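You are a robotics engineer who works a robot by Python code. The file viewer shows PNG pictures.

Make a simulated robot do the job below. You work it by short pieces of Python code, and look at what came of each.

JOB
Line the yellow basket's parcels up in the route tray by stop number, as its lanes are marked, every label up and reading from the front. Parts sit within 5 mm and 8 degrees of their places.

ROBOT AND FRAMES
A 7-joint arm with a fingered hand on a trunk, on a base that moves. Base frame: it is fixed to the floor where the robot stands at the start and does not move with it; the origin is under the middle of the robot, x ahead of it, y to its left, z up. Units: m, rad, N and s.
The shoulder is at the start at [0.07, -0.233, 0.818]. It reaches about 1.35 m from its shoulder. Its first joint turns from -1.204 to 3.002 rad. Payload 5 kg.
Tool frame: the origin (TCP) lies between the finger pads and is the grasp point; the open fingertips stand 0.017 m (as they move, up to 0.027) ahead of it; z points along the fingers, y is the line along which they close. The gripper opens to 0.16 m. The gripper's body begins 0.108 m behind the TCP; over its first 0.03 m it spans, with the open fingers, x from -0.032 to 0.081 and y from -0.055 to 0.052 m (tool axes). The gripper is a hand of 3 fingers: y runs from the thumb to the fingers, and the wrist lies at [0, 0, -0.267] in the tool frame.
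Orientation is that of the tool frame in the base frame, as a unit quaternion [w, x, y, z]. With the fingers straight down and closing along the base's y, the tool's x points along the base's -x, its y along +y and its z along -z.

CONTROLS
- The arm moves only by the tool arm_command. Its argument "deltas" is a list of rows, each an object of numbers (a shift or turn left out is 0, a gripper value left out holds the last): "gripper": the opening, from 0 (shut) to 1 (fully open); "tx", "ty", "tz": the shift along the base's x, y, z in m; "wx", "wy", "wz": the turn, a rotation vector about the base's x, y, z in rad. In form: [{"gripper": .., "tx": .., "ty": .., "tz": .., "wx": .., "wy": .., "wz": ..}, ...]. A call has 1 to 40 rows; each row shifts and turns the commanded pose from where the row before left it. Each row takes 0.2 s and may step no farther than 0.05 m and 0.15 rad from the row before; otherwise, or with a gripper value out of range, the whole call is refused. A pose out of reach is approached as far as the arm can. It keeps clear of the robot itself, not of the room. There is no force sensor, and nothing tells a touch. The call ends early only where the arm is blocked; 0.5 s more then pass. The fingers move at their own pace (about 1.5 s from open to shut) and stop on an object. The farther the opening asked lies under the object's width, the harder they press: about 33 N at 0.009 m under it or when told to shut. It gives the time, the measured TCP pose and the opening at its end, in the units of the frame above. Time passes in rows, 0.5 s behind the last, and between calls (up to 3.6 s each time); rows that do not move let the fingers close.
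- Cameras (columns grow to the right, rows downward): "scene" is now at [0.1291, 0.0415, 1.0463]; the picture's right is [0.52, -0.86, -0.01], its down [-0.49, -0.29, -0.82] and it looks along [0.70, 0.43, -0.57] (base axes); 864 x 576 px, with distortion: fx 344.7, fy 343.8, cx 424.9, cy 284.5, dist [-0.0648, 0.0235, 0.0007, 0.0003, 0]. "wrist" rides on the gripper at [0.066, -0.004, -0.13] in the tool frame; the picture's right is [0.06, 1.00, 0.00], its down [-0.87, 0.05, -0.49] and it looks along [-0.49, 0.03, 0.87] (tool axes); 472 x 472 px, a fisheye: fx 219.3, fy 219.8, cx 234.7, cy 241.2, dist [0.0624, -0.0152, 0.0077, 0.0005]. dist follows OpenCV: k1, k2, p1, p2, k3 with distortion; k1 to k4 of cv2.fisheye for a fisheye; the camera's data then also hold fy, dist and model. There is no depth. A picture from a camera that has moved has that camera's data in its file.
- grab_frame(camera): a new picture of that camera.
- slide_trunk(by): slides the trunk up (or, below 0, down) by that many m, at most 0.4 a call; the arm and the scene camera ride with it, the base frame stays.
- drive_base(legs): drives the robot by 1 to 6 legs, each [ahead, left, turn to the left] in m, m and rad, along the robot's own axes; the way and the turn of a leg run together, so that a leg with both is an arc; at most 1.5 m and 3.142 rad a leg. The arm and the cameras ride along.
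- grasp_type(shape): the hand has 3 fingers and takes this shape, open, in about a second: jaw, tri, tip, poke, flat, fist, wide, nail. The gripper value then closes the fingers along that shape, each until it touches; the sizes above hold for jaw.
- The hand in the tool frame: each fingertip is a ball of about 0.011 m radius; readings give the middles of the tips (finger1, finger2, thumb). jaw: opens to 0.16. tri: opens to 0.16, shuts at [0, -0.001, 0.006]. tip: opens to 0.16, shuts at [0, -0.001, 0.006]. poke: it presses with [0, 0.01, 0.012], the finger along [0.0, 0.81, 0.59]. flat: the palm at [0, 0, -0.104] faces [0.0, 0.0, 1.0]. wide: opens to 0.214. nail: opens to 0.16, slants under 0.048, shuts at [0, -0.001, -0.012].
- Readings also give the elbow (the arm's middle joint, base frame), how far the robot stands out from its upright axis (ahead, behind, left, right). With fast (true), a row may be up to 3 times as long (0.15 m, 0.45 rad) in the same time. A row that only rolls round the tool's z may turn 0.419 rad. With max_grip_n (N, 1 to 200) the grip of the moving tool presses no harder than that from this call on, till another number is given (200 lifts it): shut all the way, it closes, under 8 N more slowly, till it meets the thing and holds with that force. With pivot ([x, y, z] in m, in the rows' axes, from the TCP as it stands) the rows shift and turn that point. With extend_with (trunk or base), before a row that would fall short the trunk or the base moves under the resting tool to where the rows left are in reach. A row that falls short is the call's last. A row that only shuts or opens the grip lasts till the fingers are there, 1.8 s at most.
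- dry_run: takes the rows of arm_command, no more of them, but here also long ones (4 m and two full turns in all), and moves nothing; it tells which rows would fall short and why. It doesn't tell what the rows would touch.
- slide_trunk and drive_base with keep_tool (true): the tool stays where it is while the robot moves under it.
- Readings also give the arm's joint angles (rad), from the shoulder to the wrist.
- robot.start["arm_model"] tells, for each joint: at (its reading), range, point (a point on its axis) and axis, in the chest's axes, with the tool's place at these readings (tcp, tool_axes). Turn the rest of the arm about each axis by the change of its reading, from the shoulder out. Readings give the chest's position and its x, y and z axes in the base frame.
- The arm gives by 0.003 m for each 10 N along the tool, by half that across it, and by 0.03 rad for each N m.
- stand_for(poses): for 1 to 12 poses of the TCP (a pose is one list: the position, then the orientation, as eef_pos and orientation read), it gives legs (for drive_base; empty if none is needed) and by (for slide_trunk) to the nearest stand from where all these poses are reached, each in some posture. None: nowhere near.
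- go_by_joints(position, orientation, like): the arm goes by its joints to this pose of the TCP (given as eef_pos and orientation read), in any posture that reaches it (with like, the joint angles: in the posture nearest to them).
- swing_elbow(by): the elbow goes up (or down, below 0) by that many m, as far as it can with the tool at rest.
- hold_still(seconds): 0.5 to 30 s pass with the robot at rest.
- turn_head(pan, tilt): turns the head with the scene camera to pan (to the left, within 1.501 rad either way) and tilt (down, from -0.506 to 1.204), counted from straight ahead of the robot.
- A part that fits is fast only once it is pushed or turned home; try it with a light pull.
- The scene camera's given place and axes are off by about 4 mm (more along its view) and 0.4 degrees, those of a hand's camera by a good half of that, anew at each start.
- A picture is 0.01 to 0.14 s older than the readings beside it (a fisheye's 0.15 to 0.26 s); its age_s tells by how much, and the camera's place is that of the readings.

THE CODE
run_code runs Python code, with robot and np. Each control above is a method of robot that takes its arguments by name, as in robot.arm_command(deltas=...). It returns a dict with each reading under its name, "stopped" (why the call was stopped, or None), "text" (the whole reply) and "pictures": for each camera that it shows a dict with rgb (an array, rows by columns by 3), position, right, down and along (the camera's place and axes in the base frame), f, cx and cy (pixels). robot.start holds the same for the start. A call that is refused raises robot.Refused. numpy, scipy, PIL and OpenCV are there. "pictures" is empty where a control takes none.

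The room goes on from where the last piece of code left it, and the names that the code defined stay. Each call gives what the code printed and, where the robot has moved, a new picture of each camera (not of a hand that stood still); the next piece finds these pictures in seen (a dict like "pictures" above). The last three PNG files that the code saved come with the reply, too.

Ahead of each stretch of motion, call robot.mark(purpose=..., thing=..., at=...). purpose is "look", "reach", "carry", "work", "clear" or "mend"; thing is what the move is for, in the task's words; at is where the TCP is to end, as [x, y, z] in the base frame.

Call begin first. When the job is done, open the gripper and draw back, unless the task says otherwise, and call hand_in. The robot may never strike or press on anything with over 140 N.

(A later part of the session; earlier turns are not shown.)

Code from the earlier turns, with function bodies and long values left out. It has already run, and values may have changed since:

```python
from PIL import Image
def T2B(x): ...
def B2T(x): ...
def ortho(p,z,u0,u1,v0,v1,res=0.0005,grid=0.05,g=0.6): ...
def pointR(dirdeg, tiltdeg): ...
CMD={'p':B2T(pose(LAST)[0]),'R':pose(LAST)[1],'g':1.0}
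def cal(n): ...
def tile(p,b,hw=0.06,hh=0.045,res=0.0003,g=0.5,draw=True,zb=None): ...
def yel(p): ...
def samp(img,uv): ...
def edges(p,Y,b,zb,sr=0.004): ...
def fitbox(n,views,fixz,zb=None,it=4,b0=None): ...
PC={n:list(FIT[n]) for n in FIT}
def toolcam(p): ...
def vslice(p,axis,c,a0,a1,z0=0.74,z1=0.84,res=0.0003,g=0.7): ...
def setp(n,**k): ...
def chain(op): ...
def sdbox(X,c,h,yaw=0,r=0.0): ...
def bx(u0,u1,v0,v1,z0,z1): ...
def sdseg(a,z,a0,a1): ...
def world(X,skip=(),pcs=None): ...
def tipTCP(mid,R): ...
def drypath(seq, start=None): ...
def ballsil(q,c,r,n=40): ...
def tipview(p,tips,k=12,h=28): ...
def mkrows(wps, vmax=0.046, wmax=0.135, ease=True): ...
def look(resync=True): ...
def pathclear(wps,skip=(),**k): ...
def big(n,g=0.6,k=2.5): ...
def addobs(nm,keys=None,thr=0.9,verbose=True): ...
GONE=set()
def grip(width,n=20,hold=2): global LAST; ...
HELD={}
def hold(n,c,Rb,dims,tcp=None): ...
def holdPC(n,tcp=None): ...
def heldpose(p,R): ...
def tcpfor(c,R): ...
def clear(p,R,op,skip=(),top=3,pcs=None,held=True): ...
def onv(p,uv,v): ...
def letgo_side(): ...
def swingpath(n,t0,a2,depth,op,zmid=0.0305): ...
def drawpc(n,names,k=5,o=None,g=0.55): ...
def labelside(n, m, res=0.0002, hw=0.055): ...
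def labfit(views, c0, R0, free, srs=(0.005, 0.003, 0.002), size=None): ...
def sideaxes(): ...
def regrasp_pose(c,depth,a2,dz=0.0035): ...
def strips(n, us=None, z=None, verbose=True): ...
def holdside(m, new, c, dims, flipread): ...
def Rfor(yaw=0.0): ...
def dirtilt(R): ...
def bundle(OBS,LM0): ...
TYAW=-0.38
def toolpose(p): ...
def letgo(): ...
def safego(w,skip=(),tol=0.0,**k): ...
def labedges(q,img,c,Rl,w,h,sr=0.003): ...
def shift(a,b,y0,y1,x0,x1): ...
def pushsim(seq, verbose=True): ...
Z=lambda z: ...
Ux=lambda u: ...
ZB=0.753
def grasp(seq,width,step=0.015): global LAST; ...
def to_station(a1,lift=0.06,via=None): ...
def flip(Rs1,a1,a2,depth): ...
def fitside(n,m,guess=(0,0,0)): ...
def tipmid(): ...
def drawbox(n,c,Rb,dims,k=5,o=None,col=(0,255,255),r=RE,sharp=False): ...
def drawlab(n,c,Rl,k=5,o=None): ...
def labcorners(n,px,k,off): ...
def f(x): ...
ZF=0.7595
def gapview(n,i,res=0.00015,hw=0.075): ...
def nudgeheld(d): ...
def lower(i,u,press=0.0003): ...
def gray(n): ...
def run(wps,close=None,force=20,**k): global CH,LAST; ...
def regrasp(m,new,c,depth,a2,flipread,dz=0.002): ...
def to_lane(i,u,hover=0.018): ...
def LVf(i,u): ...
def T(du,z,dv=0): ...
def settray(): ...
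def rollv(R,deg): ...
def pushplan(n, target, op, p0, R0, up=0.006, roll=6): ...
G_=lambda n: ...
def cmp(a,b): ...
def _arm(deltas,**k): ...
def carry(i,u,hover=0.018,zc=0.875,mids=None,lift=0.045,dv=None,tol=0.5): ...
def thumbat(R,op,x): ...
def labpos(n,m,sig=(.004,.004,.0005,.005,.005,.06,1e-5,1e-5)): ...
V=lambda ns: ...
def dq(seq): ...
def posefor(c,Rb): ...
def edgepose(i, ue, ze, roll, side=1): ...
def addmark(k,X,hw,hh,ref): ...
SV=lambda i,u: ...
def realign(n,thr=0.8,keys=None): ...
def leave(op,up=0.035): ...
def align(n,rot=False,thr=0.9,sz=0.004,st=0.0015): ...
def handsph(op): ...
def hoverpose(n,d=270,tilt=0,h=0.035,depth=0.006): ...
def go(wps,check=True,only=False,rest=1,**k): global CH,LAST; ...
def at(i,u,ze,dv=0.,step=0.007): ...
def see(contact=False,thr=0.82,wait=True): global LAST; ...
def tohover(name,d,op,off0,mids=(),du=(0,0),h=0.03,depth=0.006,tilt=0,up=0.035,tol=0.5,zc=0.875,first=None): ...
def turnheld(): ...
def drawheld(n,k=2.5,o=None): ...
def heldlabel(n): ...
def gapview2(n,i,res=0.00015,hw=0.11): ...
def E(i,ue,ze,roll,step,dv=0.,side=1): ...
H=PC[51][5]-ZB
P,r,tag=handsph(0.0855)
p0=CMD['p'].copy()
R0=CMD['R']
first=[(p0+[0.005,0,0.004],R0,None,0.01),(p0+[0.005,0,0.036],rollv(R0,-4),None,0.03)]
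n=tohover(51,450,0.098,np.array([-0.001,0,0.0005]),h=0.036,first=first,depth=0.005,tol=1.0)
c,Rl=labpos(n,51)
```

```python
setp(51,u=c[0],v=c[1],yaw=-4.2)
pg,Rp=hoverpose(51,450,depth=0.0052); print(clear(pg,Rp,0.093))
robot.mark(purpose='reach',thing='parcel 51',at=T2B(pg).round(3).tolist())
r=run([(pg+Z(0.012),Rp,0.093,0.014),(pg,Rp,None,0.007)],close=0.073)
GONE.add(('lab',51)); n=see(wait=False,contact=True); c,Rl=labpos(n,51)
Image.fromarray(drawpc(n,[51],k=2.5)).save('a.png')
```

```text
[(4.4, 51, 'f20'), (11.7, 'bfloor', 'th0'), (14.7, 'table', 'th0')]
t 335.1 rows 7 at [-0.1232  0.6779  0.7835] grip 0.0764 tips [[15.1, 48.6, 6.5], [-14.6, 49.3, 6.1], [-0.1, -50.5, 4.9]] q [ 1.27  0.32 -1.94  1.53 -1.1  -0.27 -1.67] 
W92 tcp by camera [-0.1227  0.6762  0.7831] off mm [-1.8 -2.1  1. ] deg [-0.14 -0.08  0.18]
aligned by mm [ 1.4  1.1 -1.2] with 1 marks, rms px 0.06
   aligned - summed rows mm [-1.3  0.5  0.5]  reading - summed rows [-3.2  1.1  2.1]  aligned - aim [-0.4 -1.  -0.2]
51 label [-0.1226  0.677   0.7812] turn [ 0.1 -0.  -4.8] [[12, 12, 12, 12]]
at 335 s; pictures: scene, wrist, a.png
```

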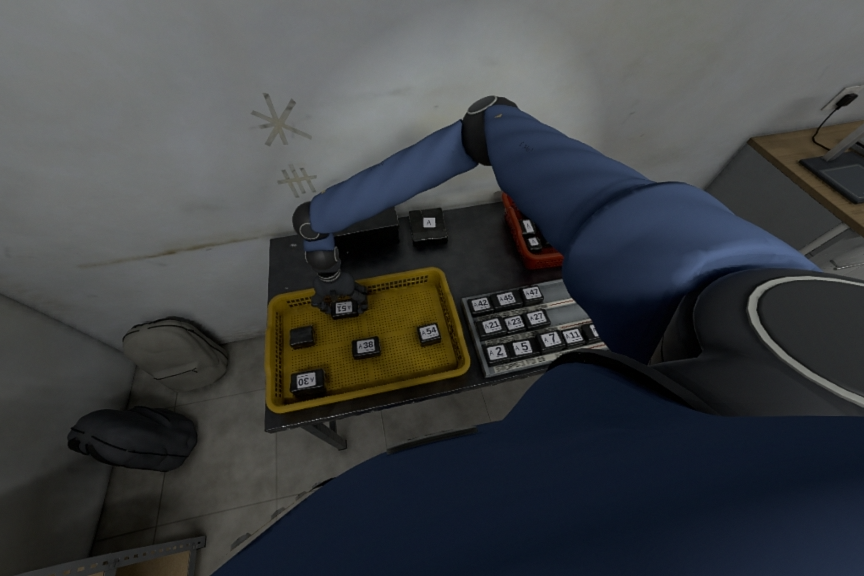

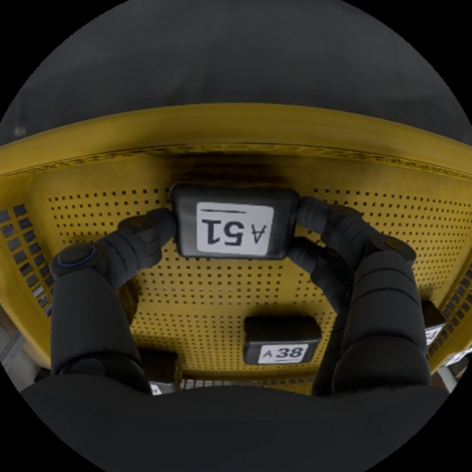

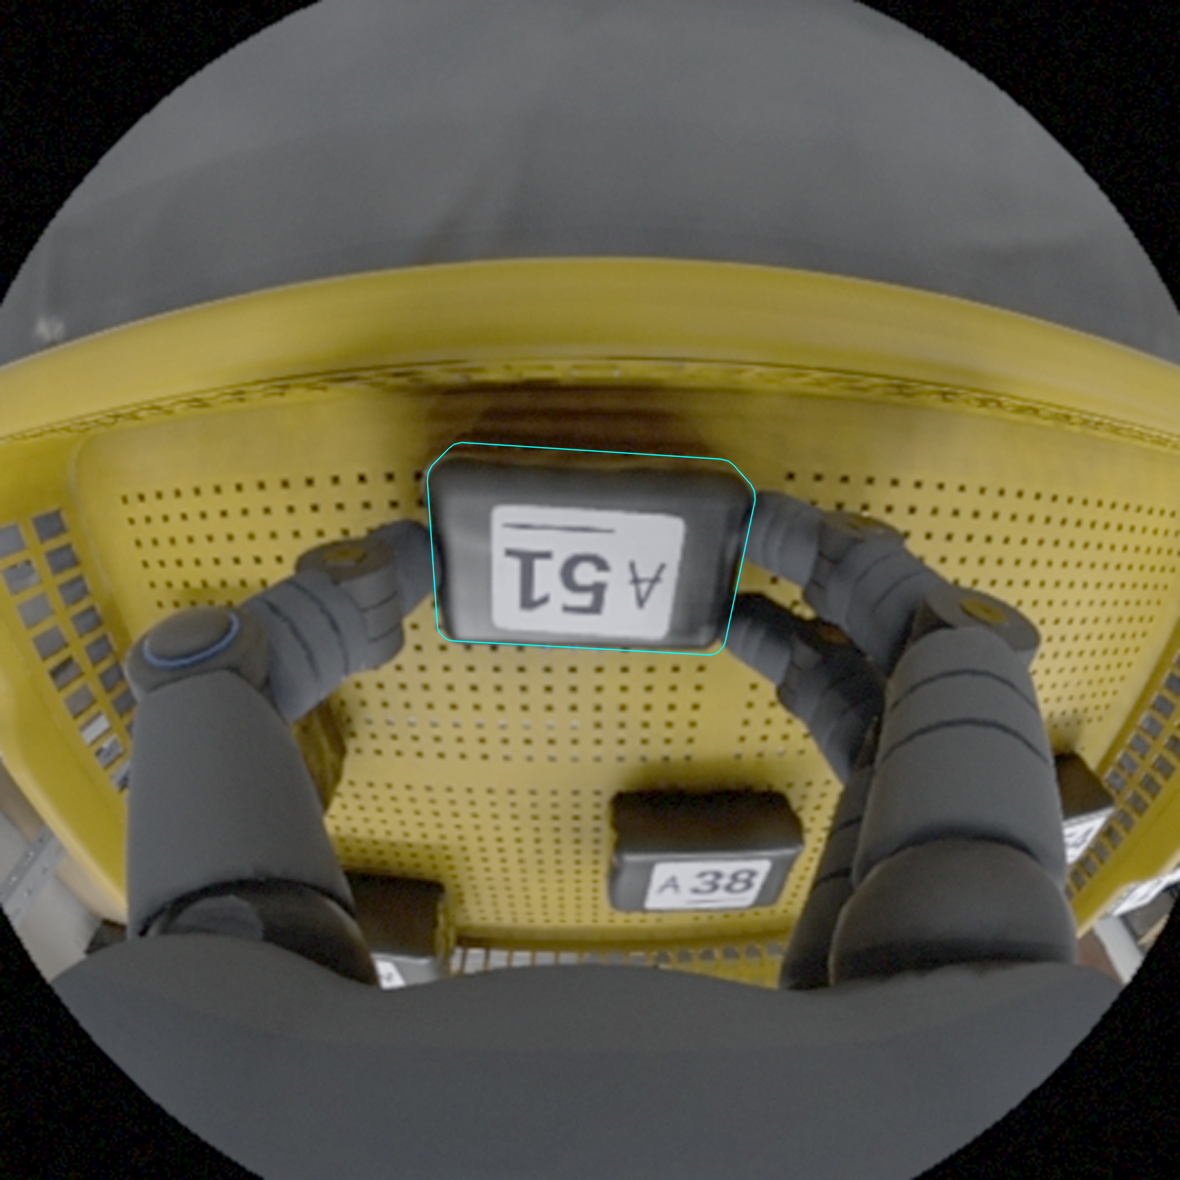

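```python
setp(51,u=-0.1222,v=0.6778,yaw=-4.8,L=0.083); holdPC(51); turnheld()
p0=CMD['p'].copy(); print(dirtilt(CMD['R']),dirtilt(Rfor(TYAW)))
mids=[(np.array([p0[0]+0.04,p0[1]-0.012,0.875]),pointR(432,0),None),(np.array([0.22,0.62,0.88]),pointR(356,0),None),(np.array([0.535,0.586,0.868]),pointR(280,0),None)]
n=carry(2,0.5585,hover=0.02,mids=mids)
heldlabel(n)
Image.fromarray(gapview2(n,2)).save('a.png'); Image.fromarray(drawpc(n,[47,58,27],k=2.5,o=drawheld(n))).save('b.png')
```

```text
held 51 centre in tool mm [-0.6 -1.2 14.9] dims [0.083  0.053  0.0285]
(np.float64(85.8), np.float64(-0.0)) (np.float64(270.2), np.float64(-0.0))
end pose (np.float64(270.2), np.float64(-0.0)) [0.5573 0.5868 0.7886] fingers there: [(-3.1, 47, 'f21'), (-0.5, 58, 'th1'), (4.5, 'back', 'f20')]
clear ([(4.9, 'back', 'held', 27), (7.3, 'div3', 'held', 27), (9.1, 47, 'f20', 27), (9.2, 'red', 'held', 20)], 28)
t 341.3 rows 29 at [0.5573 0.5816 0.8078] err mm [ 0.1 -3.2 -0.8] deg [ 0.1 -0.1  0.1] grip 0.0766 q [ 1.06  1.44 -1.81  1.79 -0.85 -0.22  0.48] elbow [0.74 0.32 1.45] 
W93 tcp by camera [0.5569 0.5808 0.8082] off mm [-0.4 -4.  -0.4] deg [ 0.03 -0.11  0.02]
aligned by mm [-0.4  0.9 -1.9] with 4 marks, rms px 0.83
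   aligned - summed rows mm [-1.8 -1.5 -1.6]  reading - summed rows [-0.9 -1.3 -0.1]  aligned - aim [-0.9 -3.  -2.3]
label at [0.5578 0.5821 0.8056] off model mm [ 0.1 -0.3 -0.1] turn deg [-0.3 -0.3 -0.4] [[12, 12, 12, 12]]
held centre [0.5577 0.5824 0.7915] off lane middle mm -5.0 bottom over divider mm 4.7
at 342 s; pictures: scene, wrist, a.png, b.png
```

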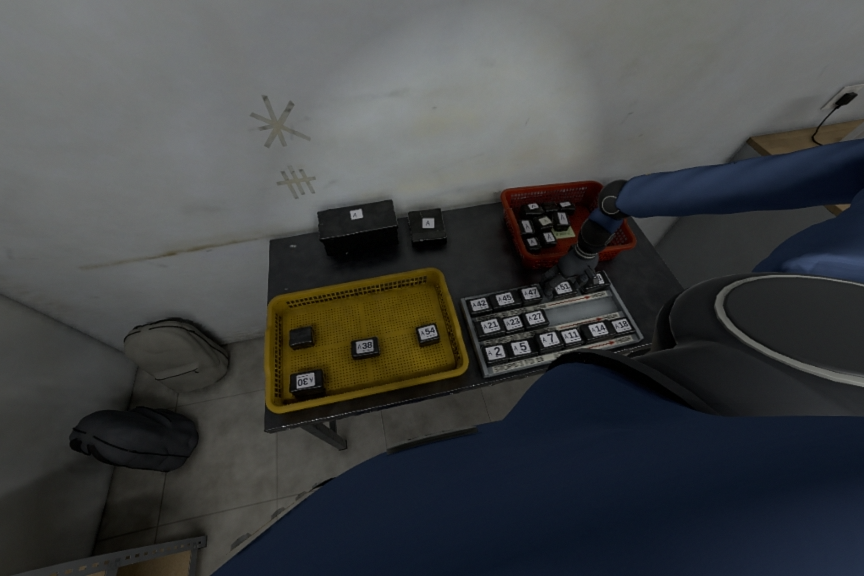

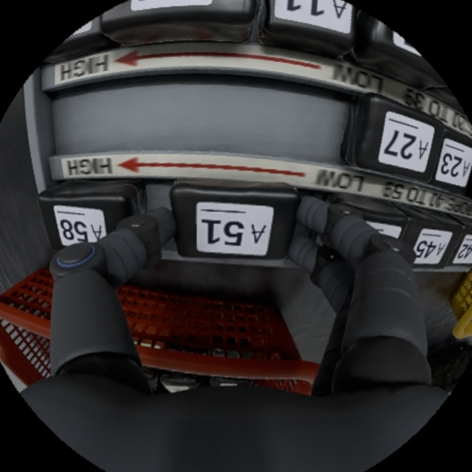

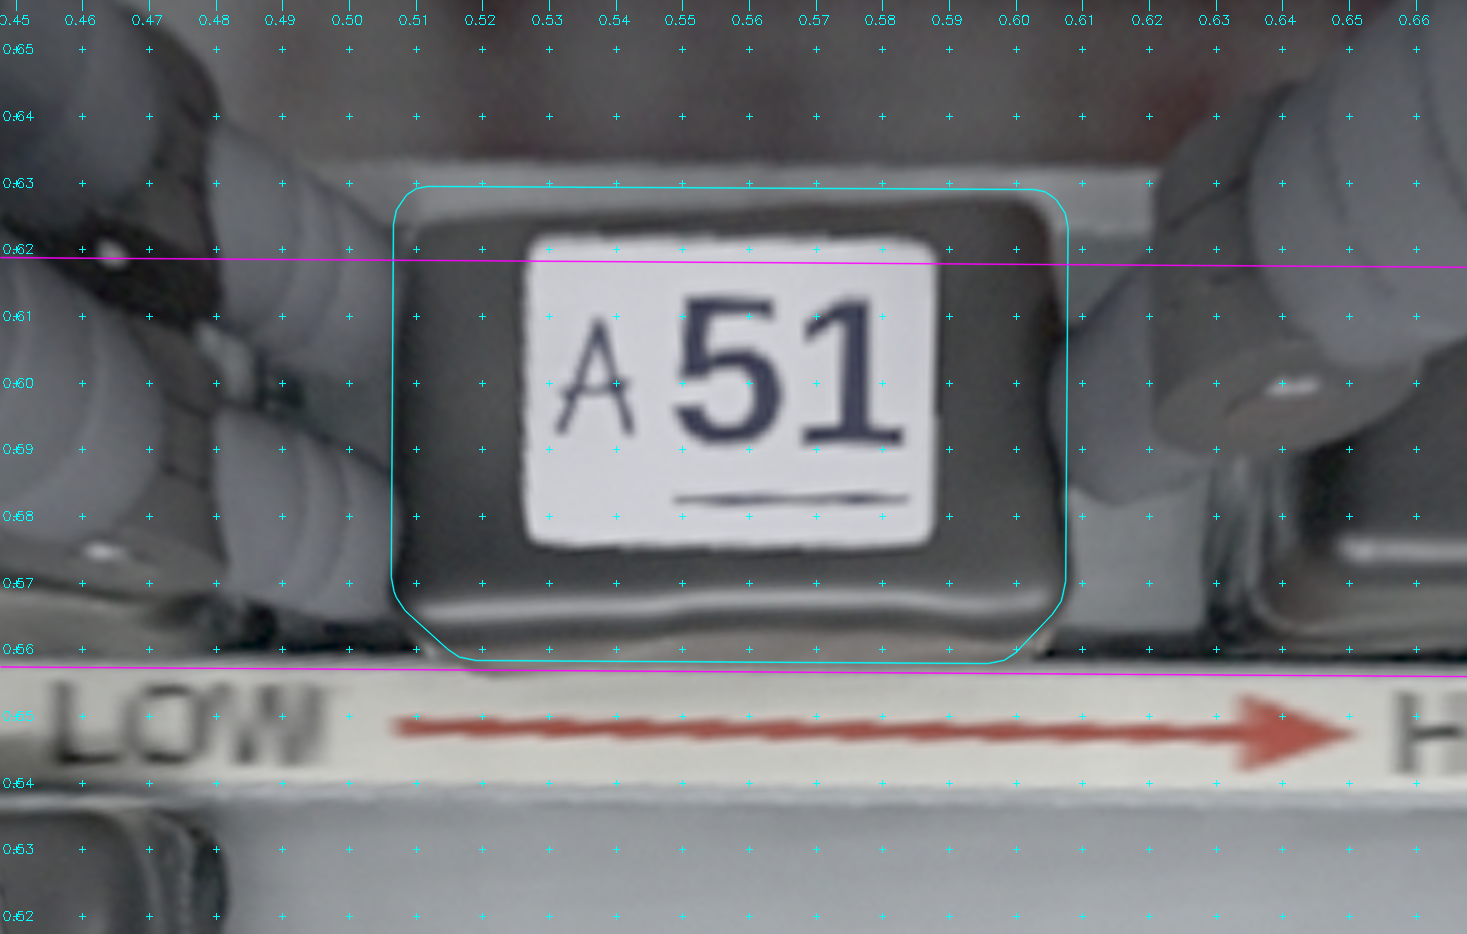

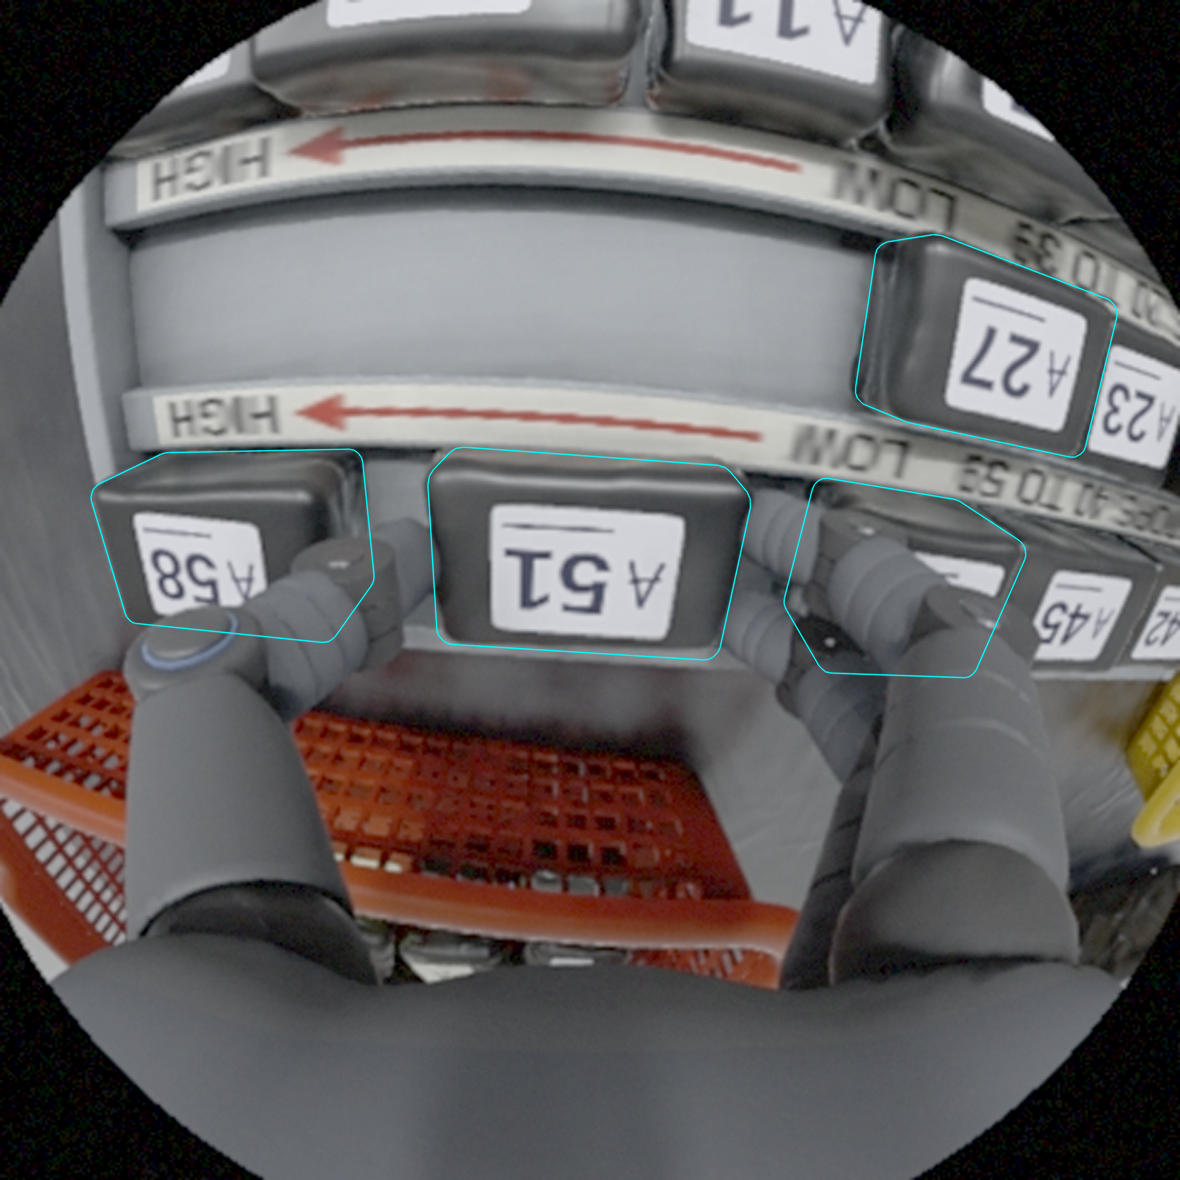

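```python
nudgeheld([0,-0.0012,0])
labpos(n,58); labpos(n,27); labpos(n,45)
for op in (0.0765,0.083,0.085):
    for u in (0.558,0.559,0.560,0.561):
        p,R,_,_=at(2,u,0.0,0.0005); print(op,u,clear(p,R,op,held=False))
p,R,_,_=at(2,0.5595,0.0,0.0005); P,r,tag=handsph(0.084); X=p+B2T(P@R.T); print({t:X[tag.index(t)].round(4) for t in ('th0','f10','f20')})
```

```text
58 label [0.6755 0.589  0.8031] turn [-0.1  0.4 -4.1] [[12, 7, 1, 12]]
27 label [0.4385 0.5085 0.795 ] turn [-0.  -0.2  1.3] [[12, 12, 12, 12]]
45 label [0.3727 0.589  0.7977] turn [-0.   0.   0.5] [[8, 10, 10, 12]]
0.0765 0.558 [(-0.7, 47, 'f21'), (2.7, 'back', 'f20'), (3.3, 58, 'th1')]
0.0765 0.559 [(0.3, 47, 'f21'), (2.4, 58, 'th1'), (2.7, 'back', 'f20')]
0.0765 0.56 [(1.3, 47, 'f21'), (1.4, 58, 'th1'), (2.7, 'back', 'f20')]
0.0765 0.561 [(0.4, 58, 'th1'), (2.3, 47, 'f21'), (2.8, 'back', 'f20')]
0.083 0.558 [(-2.5, 47, 'f21'), (1.3, 58, 'th1'), (2.7, 'back', 'f20')]
0.083 0.559 [(-1.5, 47, 'f21'), (0.3, 58, 'th1'), (2.8, 'back', 'f20')]
0.083 0.56 [(-0.6, 58, 'th1'), (-0.5, 47, 'f21'), (2.8, 'back', 'f20')]
0.083 0.561 [(-1.6, 58, 'th1'), (0.5, 47, 'f21'), (2.8, 'back', 'f20')]
0.085 0.558 [(-3.0, 47, 'f21'), (0.6, 58, 'th1'), (2.8, 'back', 'f20')]
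0.085 0.559 [(-2.0, 47, 'f21'), (-0.3, 58, 'th1'), (2.8, 'back', 'f20')]
0.085 0.56 [(-1.3, 58, 'th1'), (-1.0, 47, 'f21'), (2.8, 'back', 'f20')]
0.085 0.561 [(-2.2, 58, 'th1'), (-0.0, 47, 'f21'), (2.8, 'back', 'f20')]
{'th0': array([0.6131, 0.5887, 0.7832]), 'f10': array([0.5065, 0.5733, 0.7826]), 'f20': array([0.5064, 0.6033, 0.7826])}
at 342 s; pictures: none, as the robot has not moved
```

```python
robot.mark(purpose='carry',thing='parcel 51',at=T2B(at(2,0.5605,0)[0]).round(3).tolist())
go([at(2,0.5605,0.0175,0.0003,0.007),at(2,0.5605,0.008,0.0005,0.005)],ease=False)
n=see(contact=True); heldlabel(n)
Image.fromarray(gapview2(n,2)).save('a.png'); Image.fromarray(drawpc(n,[47,58,27],k=2.5,o=drawheld(n))).save('b.png')
```

```text
t 342.9 rows 5 at [0.5596 0.5908 0.7986] err mm [0.3 2.3 2. ] deg [-0.1  0.   0.1] grip 0.0766 q [ 1.05  1.42 -1.81  1.76 -0.84 -0.21  0.47] elbow [0.73 0.32 1.45] 
W94 tcp by camera [0.5593 0.5885 0.8008] off mm [ 0.  -0.   4.2] deg [ 0.01 -0.01  0.07]
aligned by mm [-0.1  0.7 -3.6] with 3 marks, rms px 0.15
   aligned - summed rows mm [-1.9 -0.8 -0.9]  reading - summed rows [-1.4  0.8  0.5]  aligned - aim [-0.1  0.7  0.6]
label at [0.5605 0.5895 0.7966] off model mm [ 0.1  0.9 -0.1] turn deg [-0.3 -0.3 -0.4] [[12, 12, 12, 12]]
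held centre [0.5604 0.5886 0.7824] off lane middle mm 1.2 bottom over divider mm -4.4
at 343 s; pictures: scene, wrist, a.png, b.png
```

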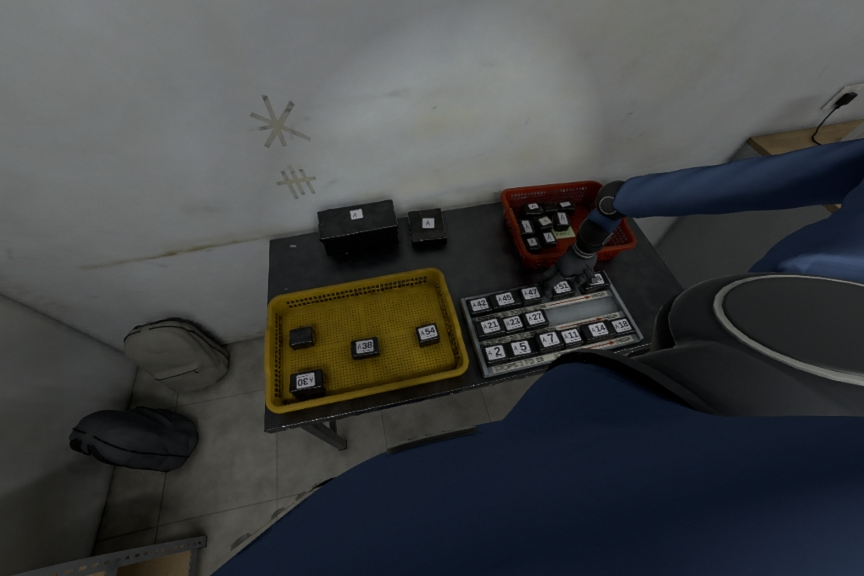

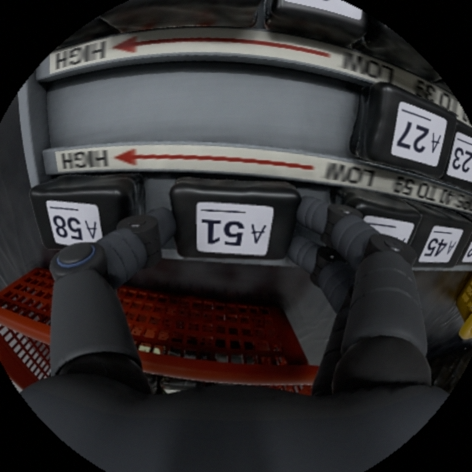

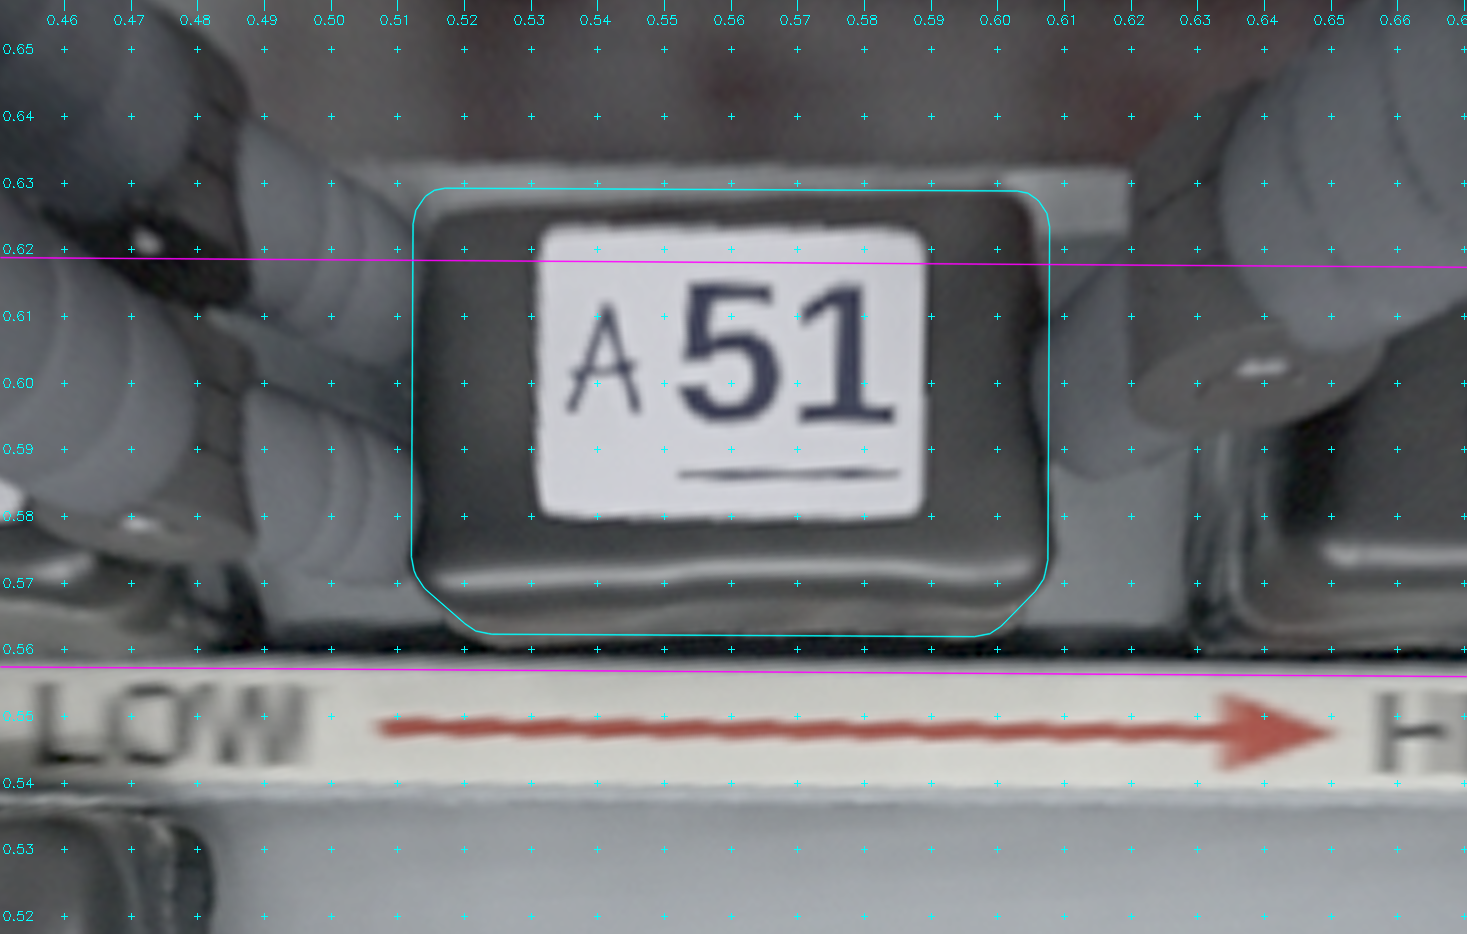

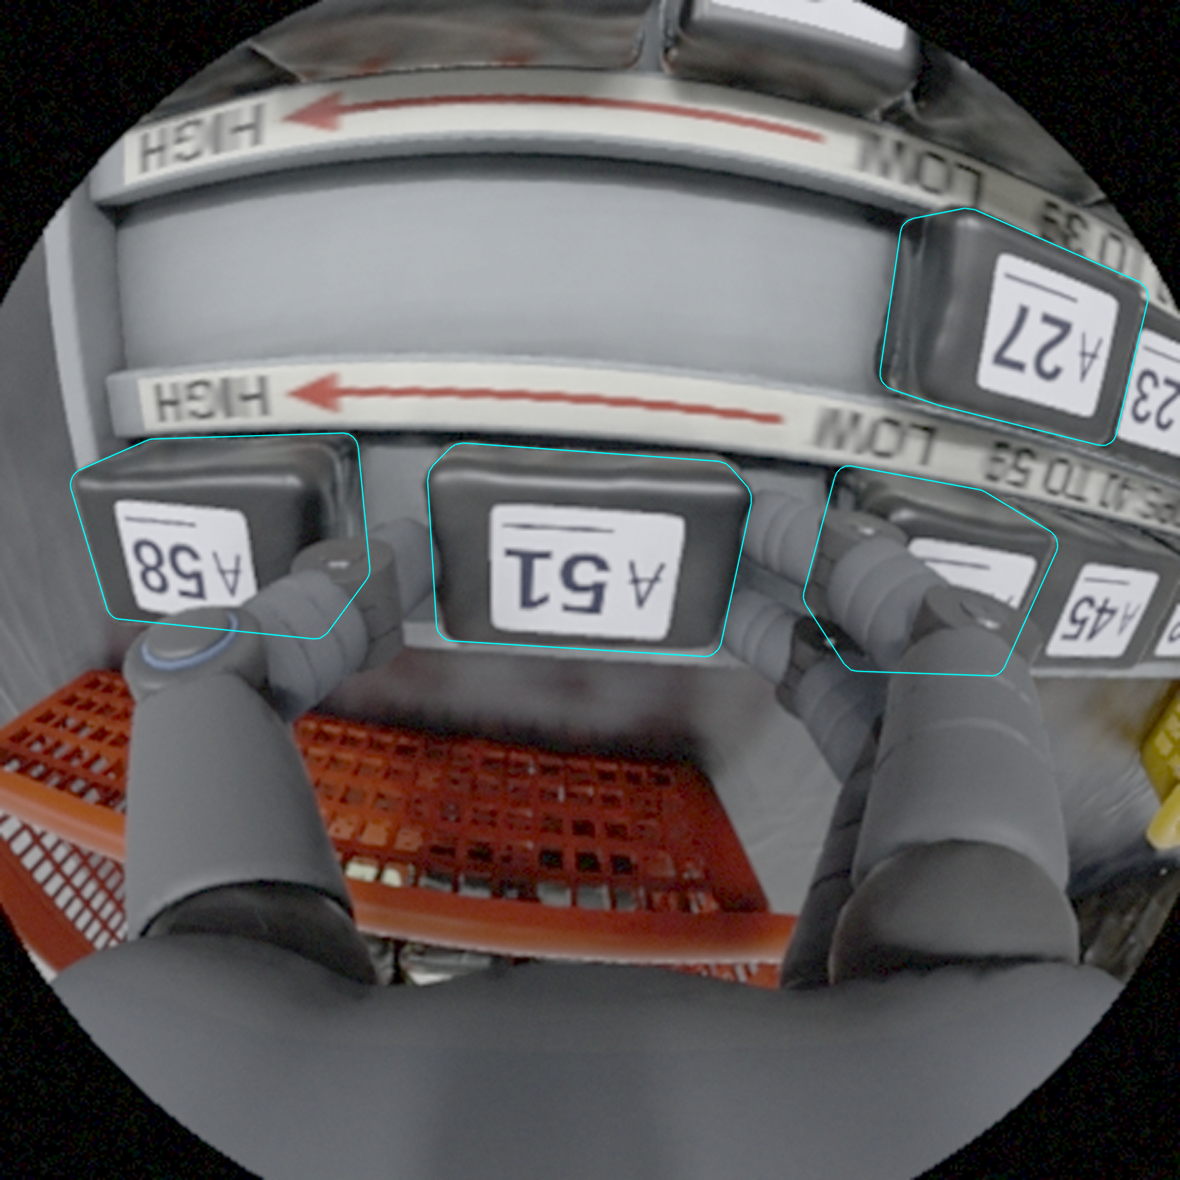

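```python
go([at(2,0.5608,0.0,0.0,0.004)],ease=False)
n=see(contact=True); heldlabel(n); labpos(n,58)
Image.fromarray(drawpc(n,[47,58,27],k=2.5,o=drawheld(n))).save('b.png')
svP={k:list(v) for k,v in PC.items()}; svH=dict(HELD); letgo()
def rollpush(p0,R0,op,steps):
    x0=p0+B2T(R0@chain(op)[2][0][0]); seq=[(p0,R0,op)]
    for th,du,dz,o_ in steps:
        R=rollv(R0,th); seq.append((thumbat(R,o_,x0+[du,0,dz]),R,o_))
    return seq
steps=[(7,-0.005,0,0.084),(14,-0.011,0,0.084),(22,-0.019,0,0.084),(22,-0.0375,0,0.084)]
seq=rollpush(CMD['p'],CMD['R'],0.084,steps); o=pushsim([(CMD['p'],CMD['R'],0.0765)]+seq)
print({k:round(o[k][0],4) for k in o if abs(o[k][0]-PC[k][0])>1e-5})
for s in seq: print(clear(*s,skip=(51,)))
print(go([(s[0],s[1],None,0.008) for s in seq[1:]],only=True,ease=False))
PC.clear(); PC.update(svP); HELD.update(svH)
```

```text
t 344.4 rows 4 at [0.559  0.5893 0.7909] err mm [-0.6  1.3  2.3] deg [-0.1  0.   0.1] grip 0.0766 q [ 1.04  1.41 -1.81  1.75 -0.82 -0.21  0.47] elbow [0.73 0.33 1.44] 
W95 tcp by camera [0.5577 0.5879 0.7918] off mm [-1.9 -0.1  3.2] deg [-0.03  0.01 -0.  ]
aligned by mm [ 1.5  0.5 -3.2] with 3 marks, rms px 0.18
   aligned - summed rows mm [-2.1 -1.1 -1.6]  reading - summed rows [-2.1 -0.2  0.8]  aligned - aim [-0.3  0.4 -0.1]
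label at [0.5606 0.5887 0.7878] off model mm [ 0.1  0.9 -0.1] turn deg [-0.3 -0.3 -0.4] [[12, 12, 12, 12]]
58 label [0.6754 0.5891 0.8029] turn [-0.1  0.5 -4.4] [[12, 8, 2, 12]]
  leg (0, 51, 'th') pushed -30.0 mm, steepest contact 0 deg, leg dz 0 mm
  leg (0, 58, 'th') pushed 2.0 mm, steepest contact 18 deg, leg dz 0 mm
  leg (0, 51, 'f1') pushed 30.0 mm, steepest contact 0 deg, leg dz 0 mm
  leg (1, 47, 'f2') pushed -0.2 mm, steepest contact 8 deg, leg dz 7 mm
  leg (1, 51, 'th') pushed -5.0 mm, steepest contact 0 deg, leg dz 7 mm
  leg (2, 51, 'th') pushed -6.0 mm, steepest contact 0 deg, leg dz 6 mm
  leg (3, 51, 'th') pushed -8.0 mm, steepest contact 0 deg, leg dz 7 mm
  leg (4, 51, 'th') pushed -18.6 mm, steepest contact 0 deg, leg dz 0 mm
  static {'back': (np.float64(3.3), 'f20', 0)}
{47: np.float64(0.451), 58: np.float64(0.678), 51: np.float64(0.5232)}
[(-1.7, 58, 'th1'), (0.1, 47, 'f21'), (3.3, 'back', 'f20')]
[(0.0, 58, 'th1'), (3.5, 47, 'f20'), (7.1, 'back', 'f20')]
[(1.7, 58, 'th1'), (6.8, 47, 'f20'), (11.5, 'trayfloor', 'th0')]
[(3.4, 58, 'th1'), (11.3, 'trayfloor', 'th0'), (12.2, 47, 'f20')]
[(6.2, 47, 'f10'), (11.3, 'trayfloor', 'th0'), (16.9, 'back', 'th0')]
every row is in reach
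at 345 s; pictures: scene, wrist, b.png
```

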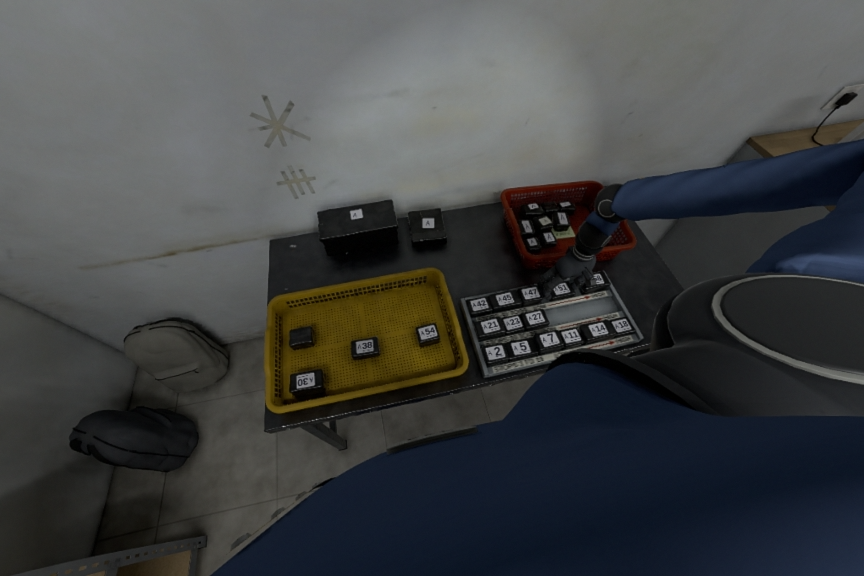

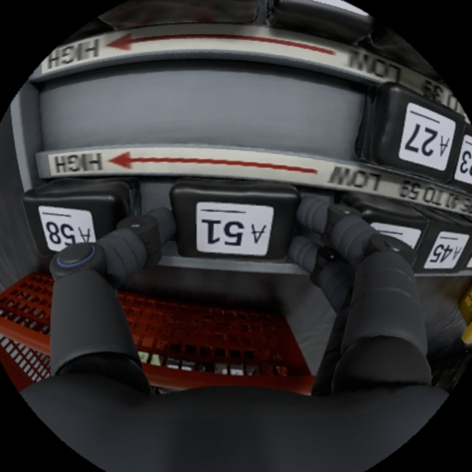

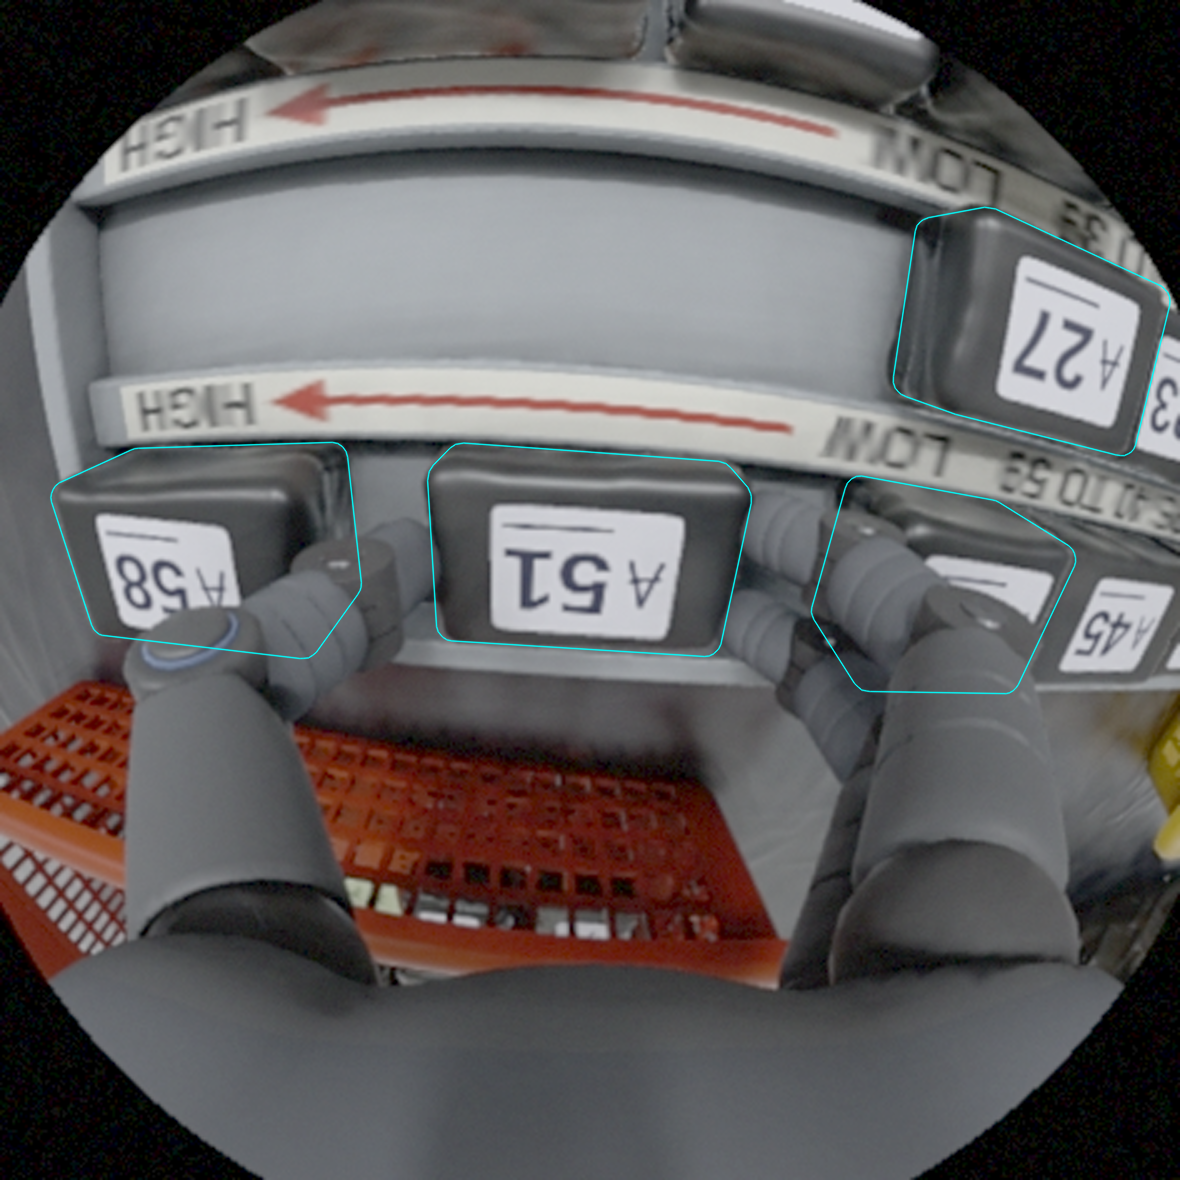

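```python
robot.mark(purpose='clear',thing='parcel 51',at=T2B(CMD['p']).round(3).tolist())
letgo(); r=run([(CMD['p']+Ux(0.0015),CMD['R'],0.0845)])
setp(58,u=0.6785)
steps=[(7,-0.0055,0,0.0845),(14,-0.012,0,0.0845),(22.5,-0.021,0,0.0845),(22.5,-0.033,0,0.0845),(22.5,-0.039,0,0.0845)]
seq=rollpush(CMD['p'],CMD['R'],0.0845,steps); o=pushsim(seq); print(o[51][0])
robot.mark(purpose='work',thing='parcel 51, slid up to 47',at=T2B(seq[-1][0]).round(3).tolist())
go([(s[0],s[1],None,st) for s,st in zip(seq[1:],(0.006,0.008,0.008,0.007,0.004))],ease=False)
setp(51,u=0.5245)
n=see(contact=True)
for m in (51,58,27): labpos(n,m)
Image.fromarray(drawpc(n,[47,58,51,27],k=2.5)).save('b.png')
```

```text
t 345.6 rows 1 at [0.5607 0.5889 0.7916] grip 0.0816 tips [[14.8, 50.9, 6.3], [-14.9, 52.0, 6.4], [0.0, -52.2, 5.2]] q [ 1.04  1.41 -1.81  1.75 -0.82 -0.21  0.46] 
  leg (0, 58, 'th') pushed 0.8 mm, steepest contact 18 deg, leg dz 7 mm
  leg (0, 51, 'f1') pushed 0.2 mm, steepest contact 2 deg, leg dz 7 mm
  leg (0, 51, 'th') pushed -4.0 mm, steepest contact 0 deg, leg dz 7 mm
  leg (1, 51, 'th') pushed -6.6 mm, steepest contact 0 deg, leg dz 6 mm
  leg (2, 51, 'th') pushed -9.0 mm, steepest contact 0 deg, leg dz 7 mm
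  leg (3, 51, 'th') pushed -12.0 mm, steepest contact 0 deg, leg dz 0 mm
  leg (4, 51, 'th') pushed -6.0 mm, steepest contact 0 deg, leg dz 0 mm
  static {'back': (np.float64(3.3), 'f20', 0)}
0.5234000000000041
t 347.8 rows 10 at [0.5289 0.59   0.812 ] err mm [0.7 2.  3.1] deg [-0.   0.1  0.3] grip 0.0845 q [ 0.98  1.47 -1.78  1.67 -0.65  0.24  0.35] elbow [0.74 0.3  1.46] 
W96 tcp by camera [0.5282 0.5883 0.8117] off mm [-0.1  0.3  2.9] deg [-0.08  0.15  0.23]
aligned by mm [ 0.3  0.3 -1.4] with 3 marks, rms px 0.26
   aligned - summed rows mm [-1.6 -0.8 -0.1]  reading - summed rows [-1.2  0.4  1.5]  aligned - aim [0.2 0.7 1.4]
51 label [0.526  0.5879 0.7874] turn [-0.2 -0.2 -0.6] [[12, 12, 12, 12]]
58 label [0.6756 0.5891 0.8033] turn [-0.2 -0.  -4.7] [[0, 12, 11, 7]]
27 label [0.4385 0.5085 0.7951] turn [-0.  -0.2  1.4] [[12, 12, 12, 12]]
at 348 s; pictures: scene, wrist, b.png
```

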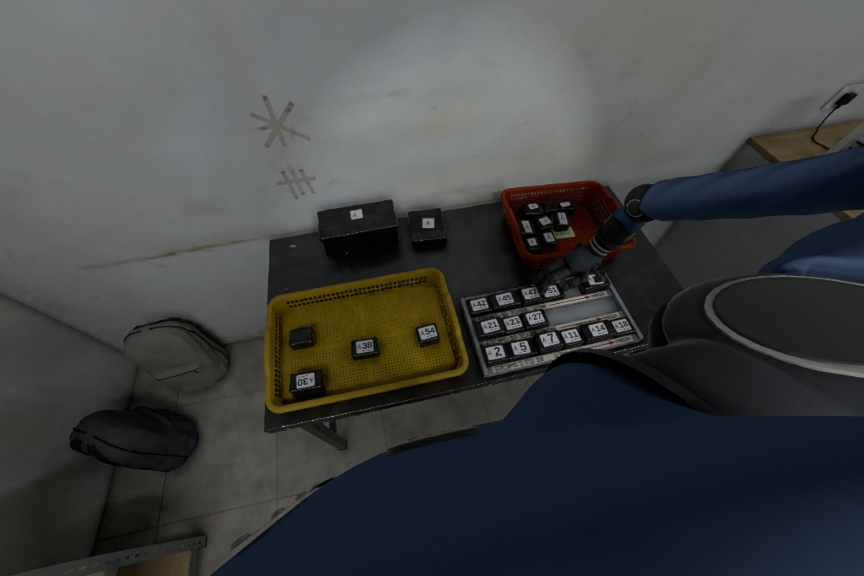

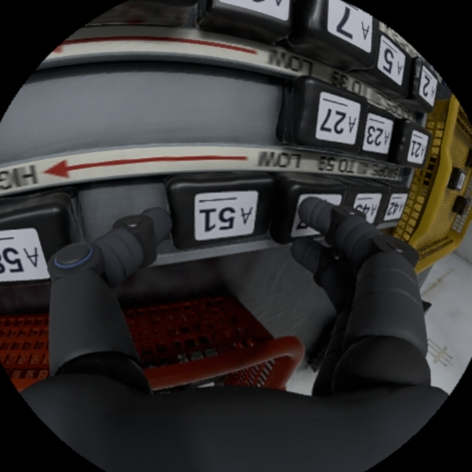

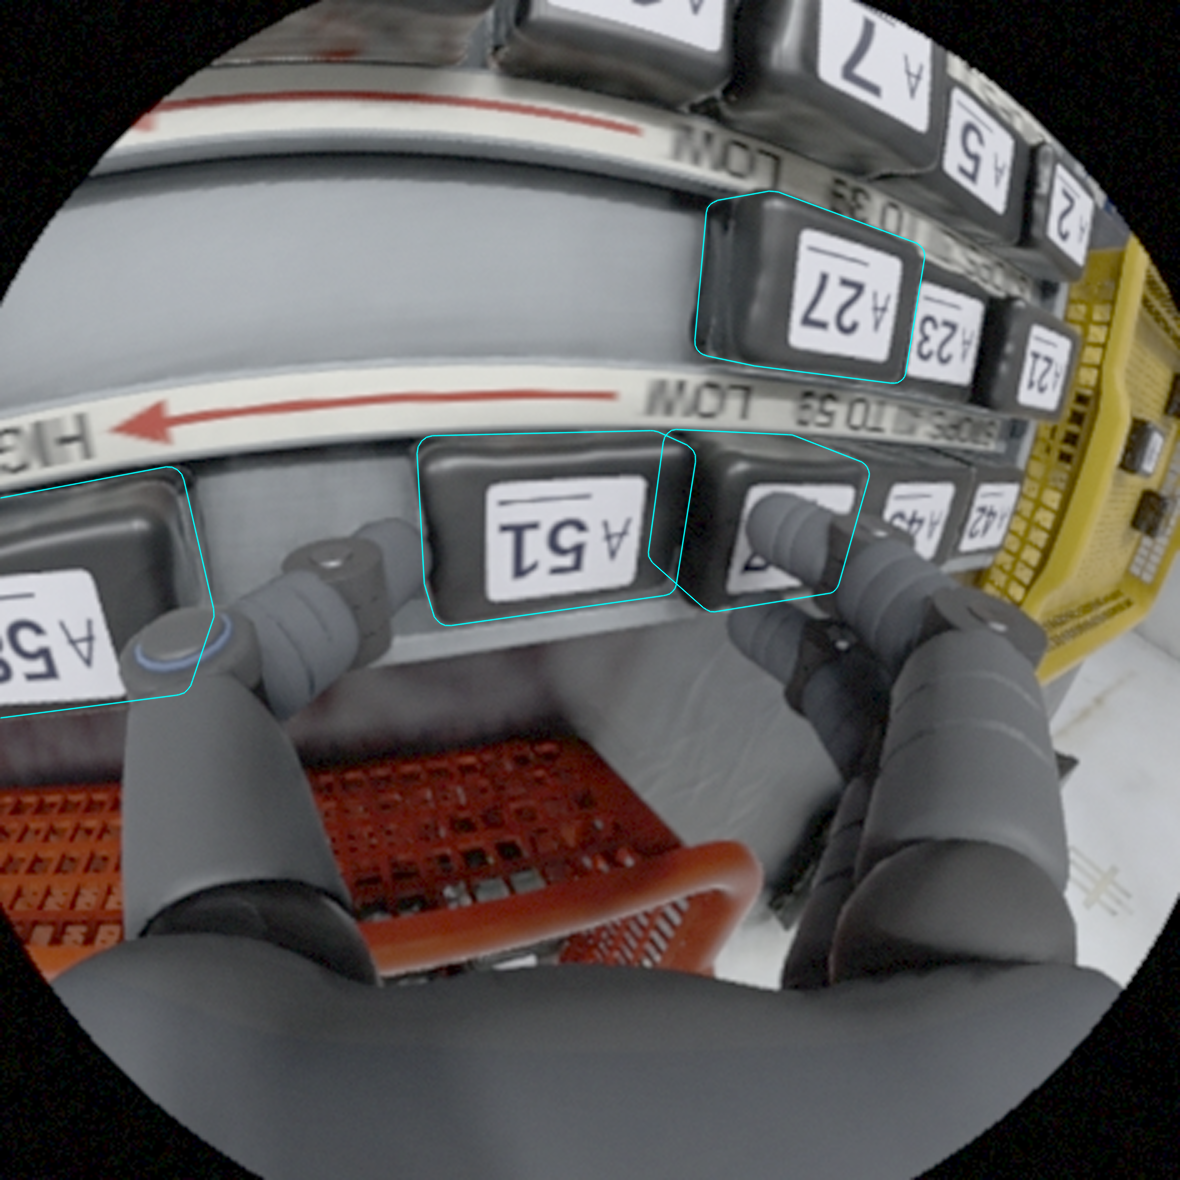

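```python
o=ortho(cal(n),0.775,0.44,0.68,0.53,0.64,res=0.00017,grid=0.01,g=0.5); Image.fromarray(o).save('a.png')
o=ortho(cal(n),0.786,0.44,0.68,0.53,0.64,res=0.00017,grid=0.01,g=0.4); Image.fromarray(o).save('b.png')
print(B2T(cal(n)['position']))
```

```text
[0.5815 0.5257 0.9259]
at 348 s; pictures: a.png, b.png
```

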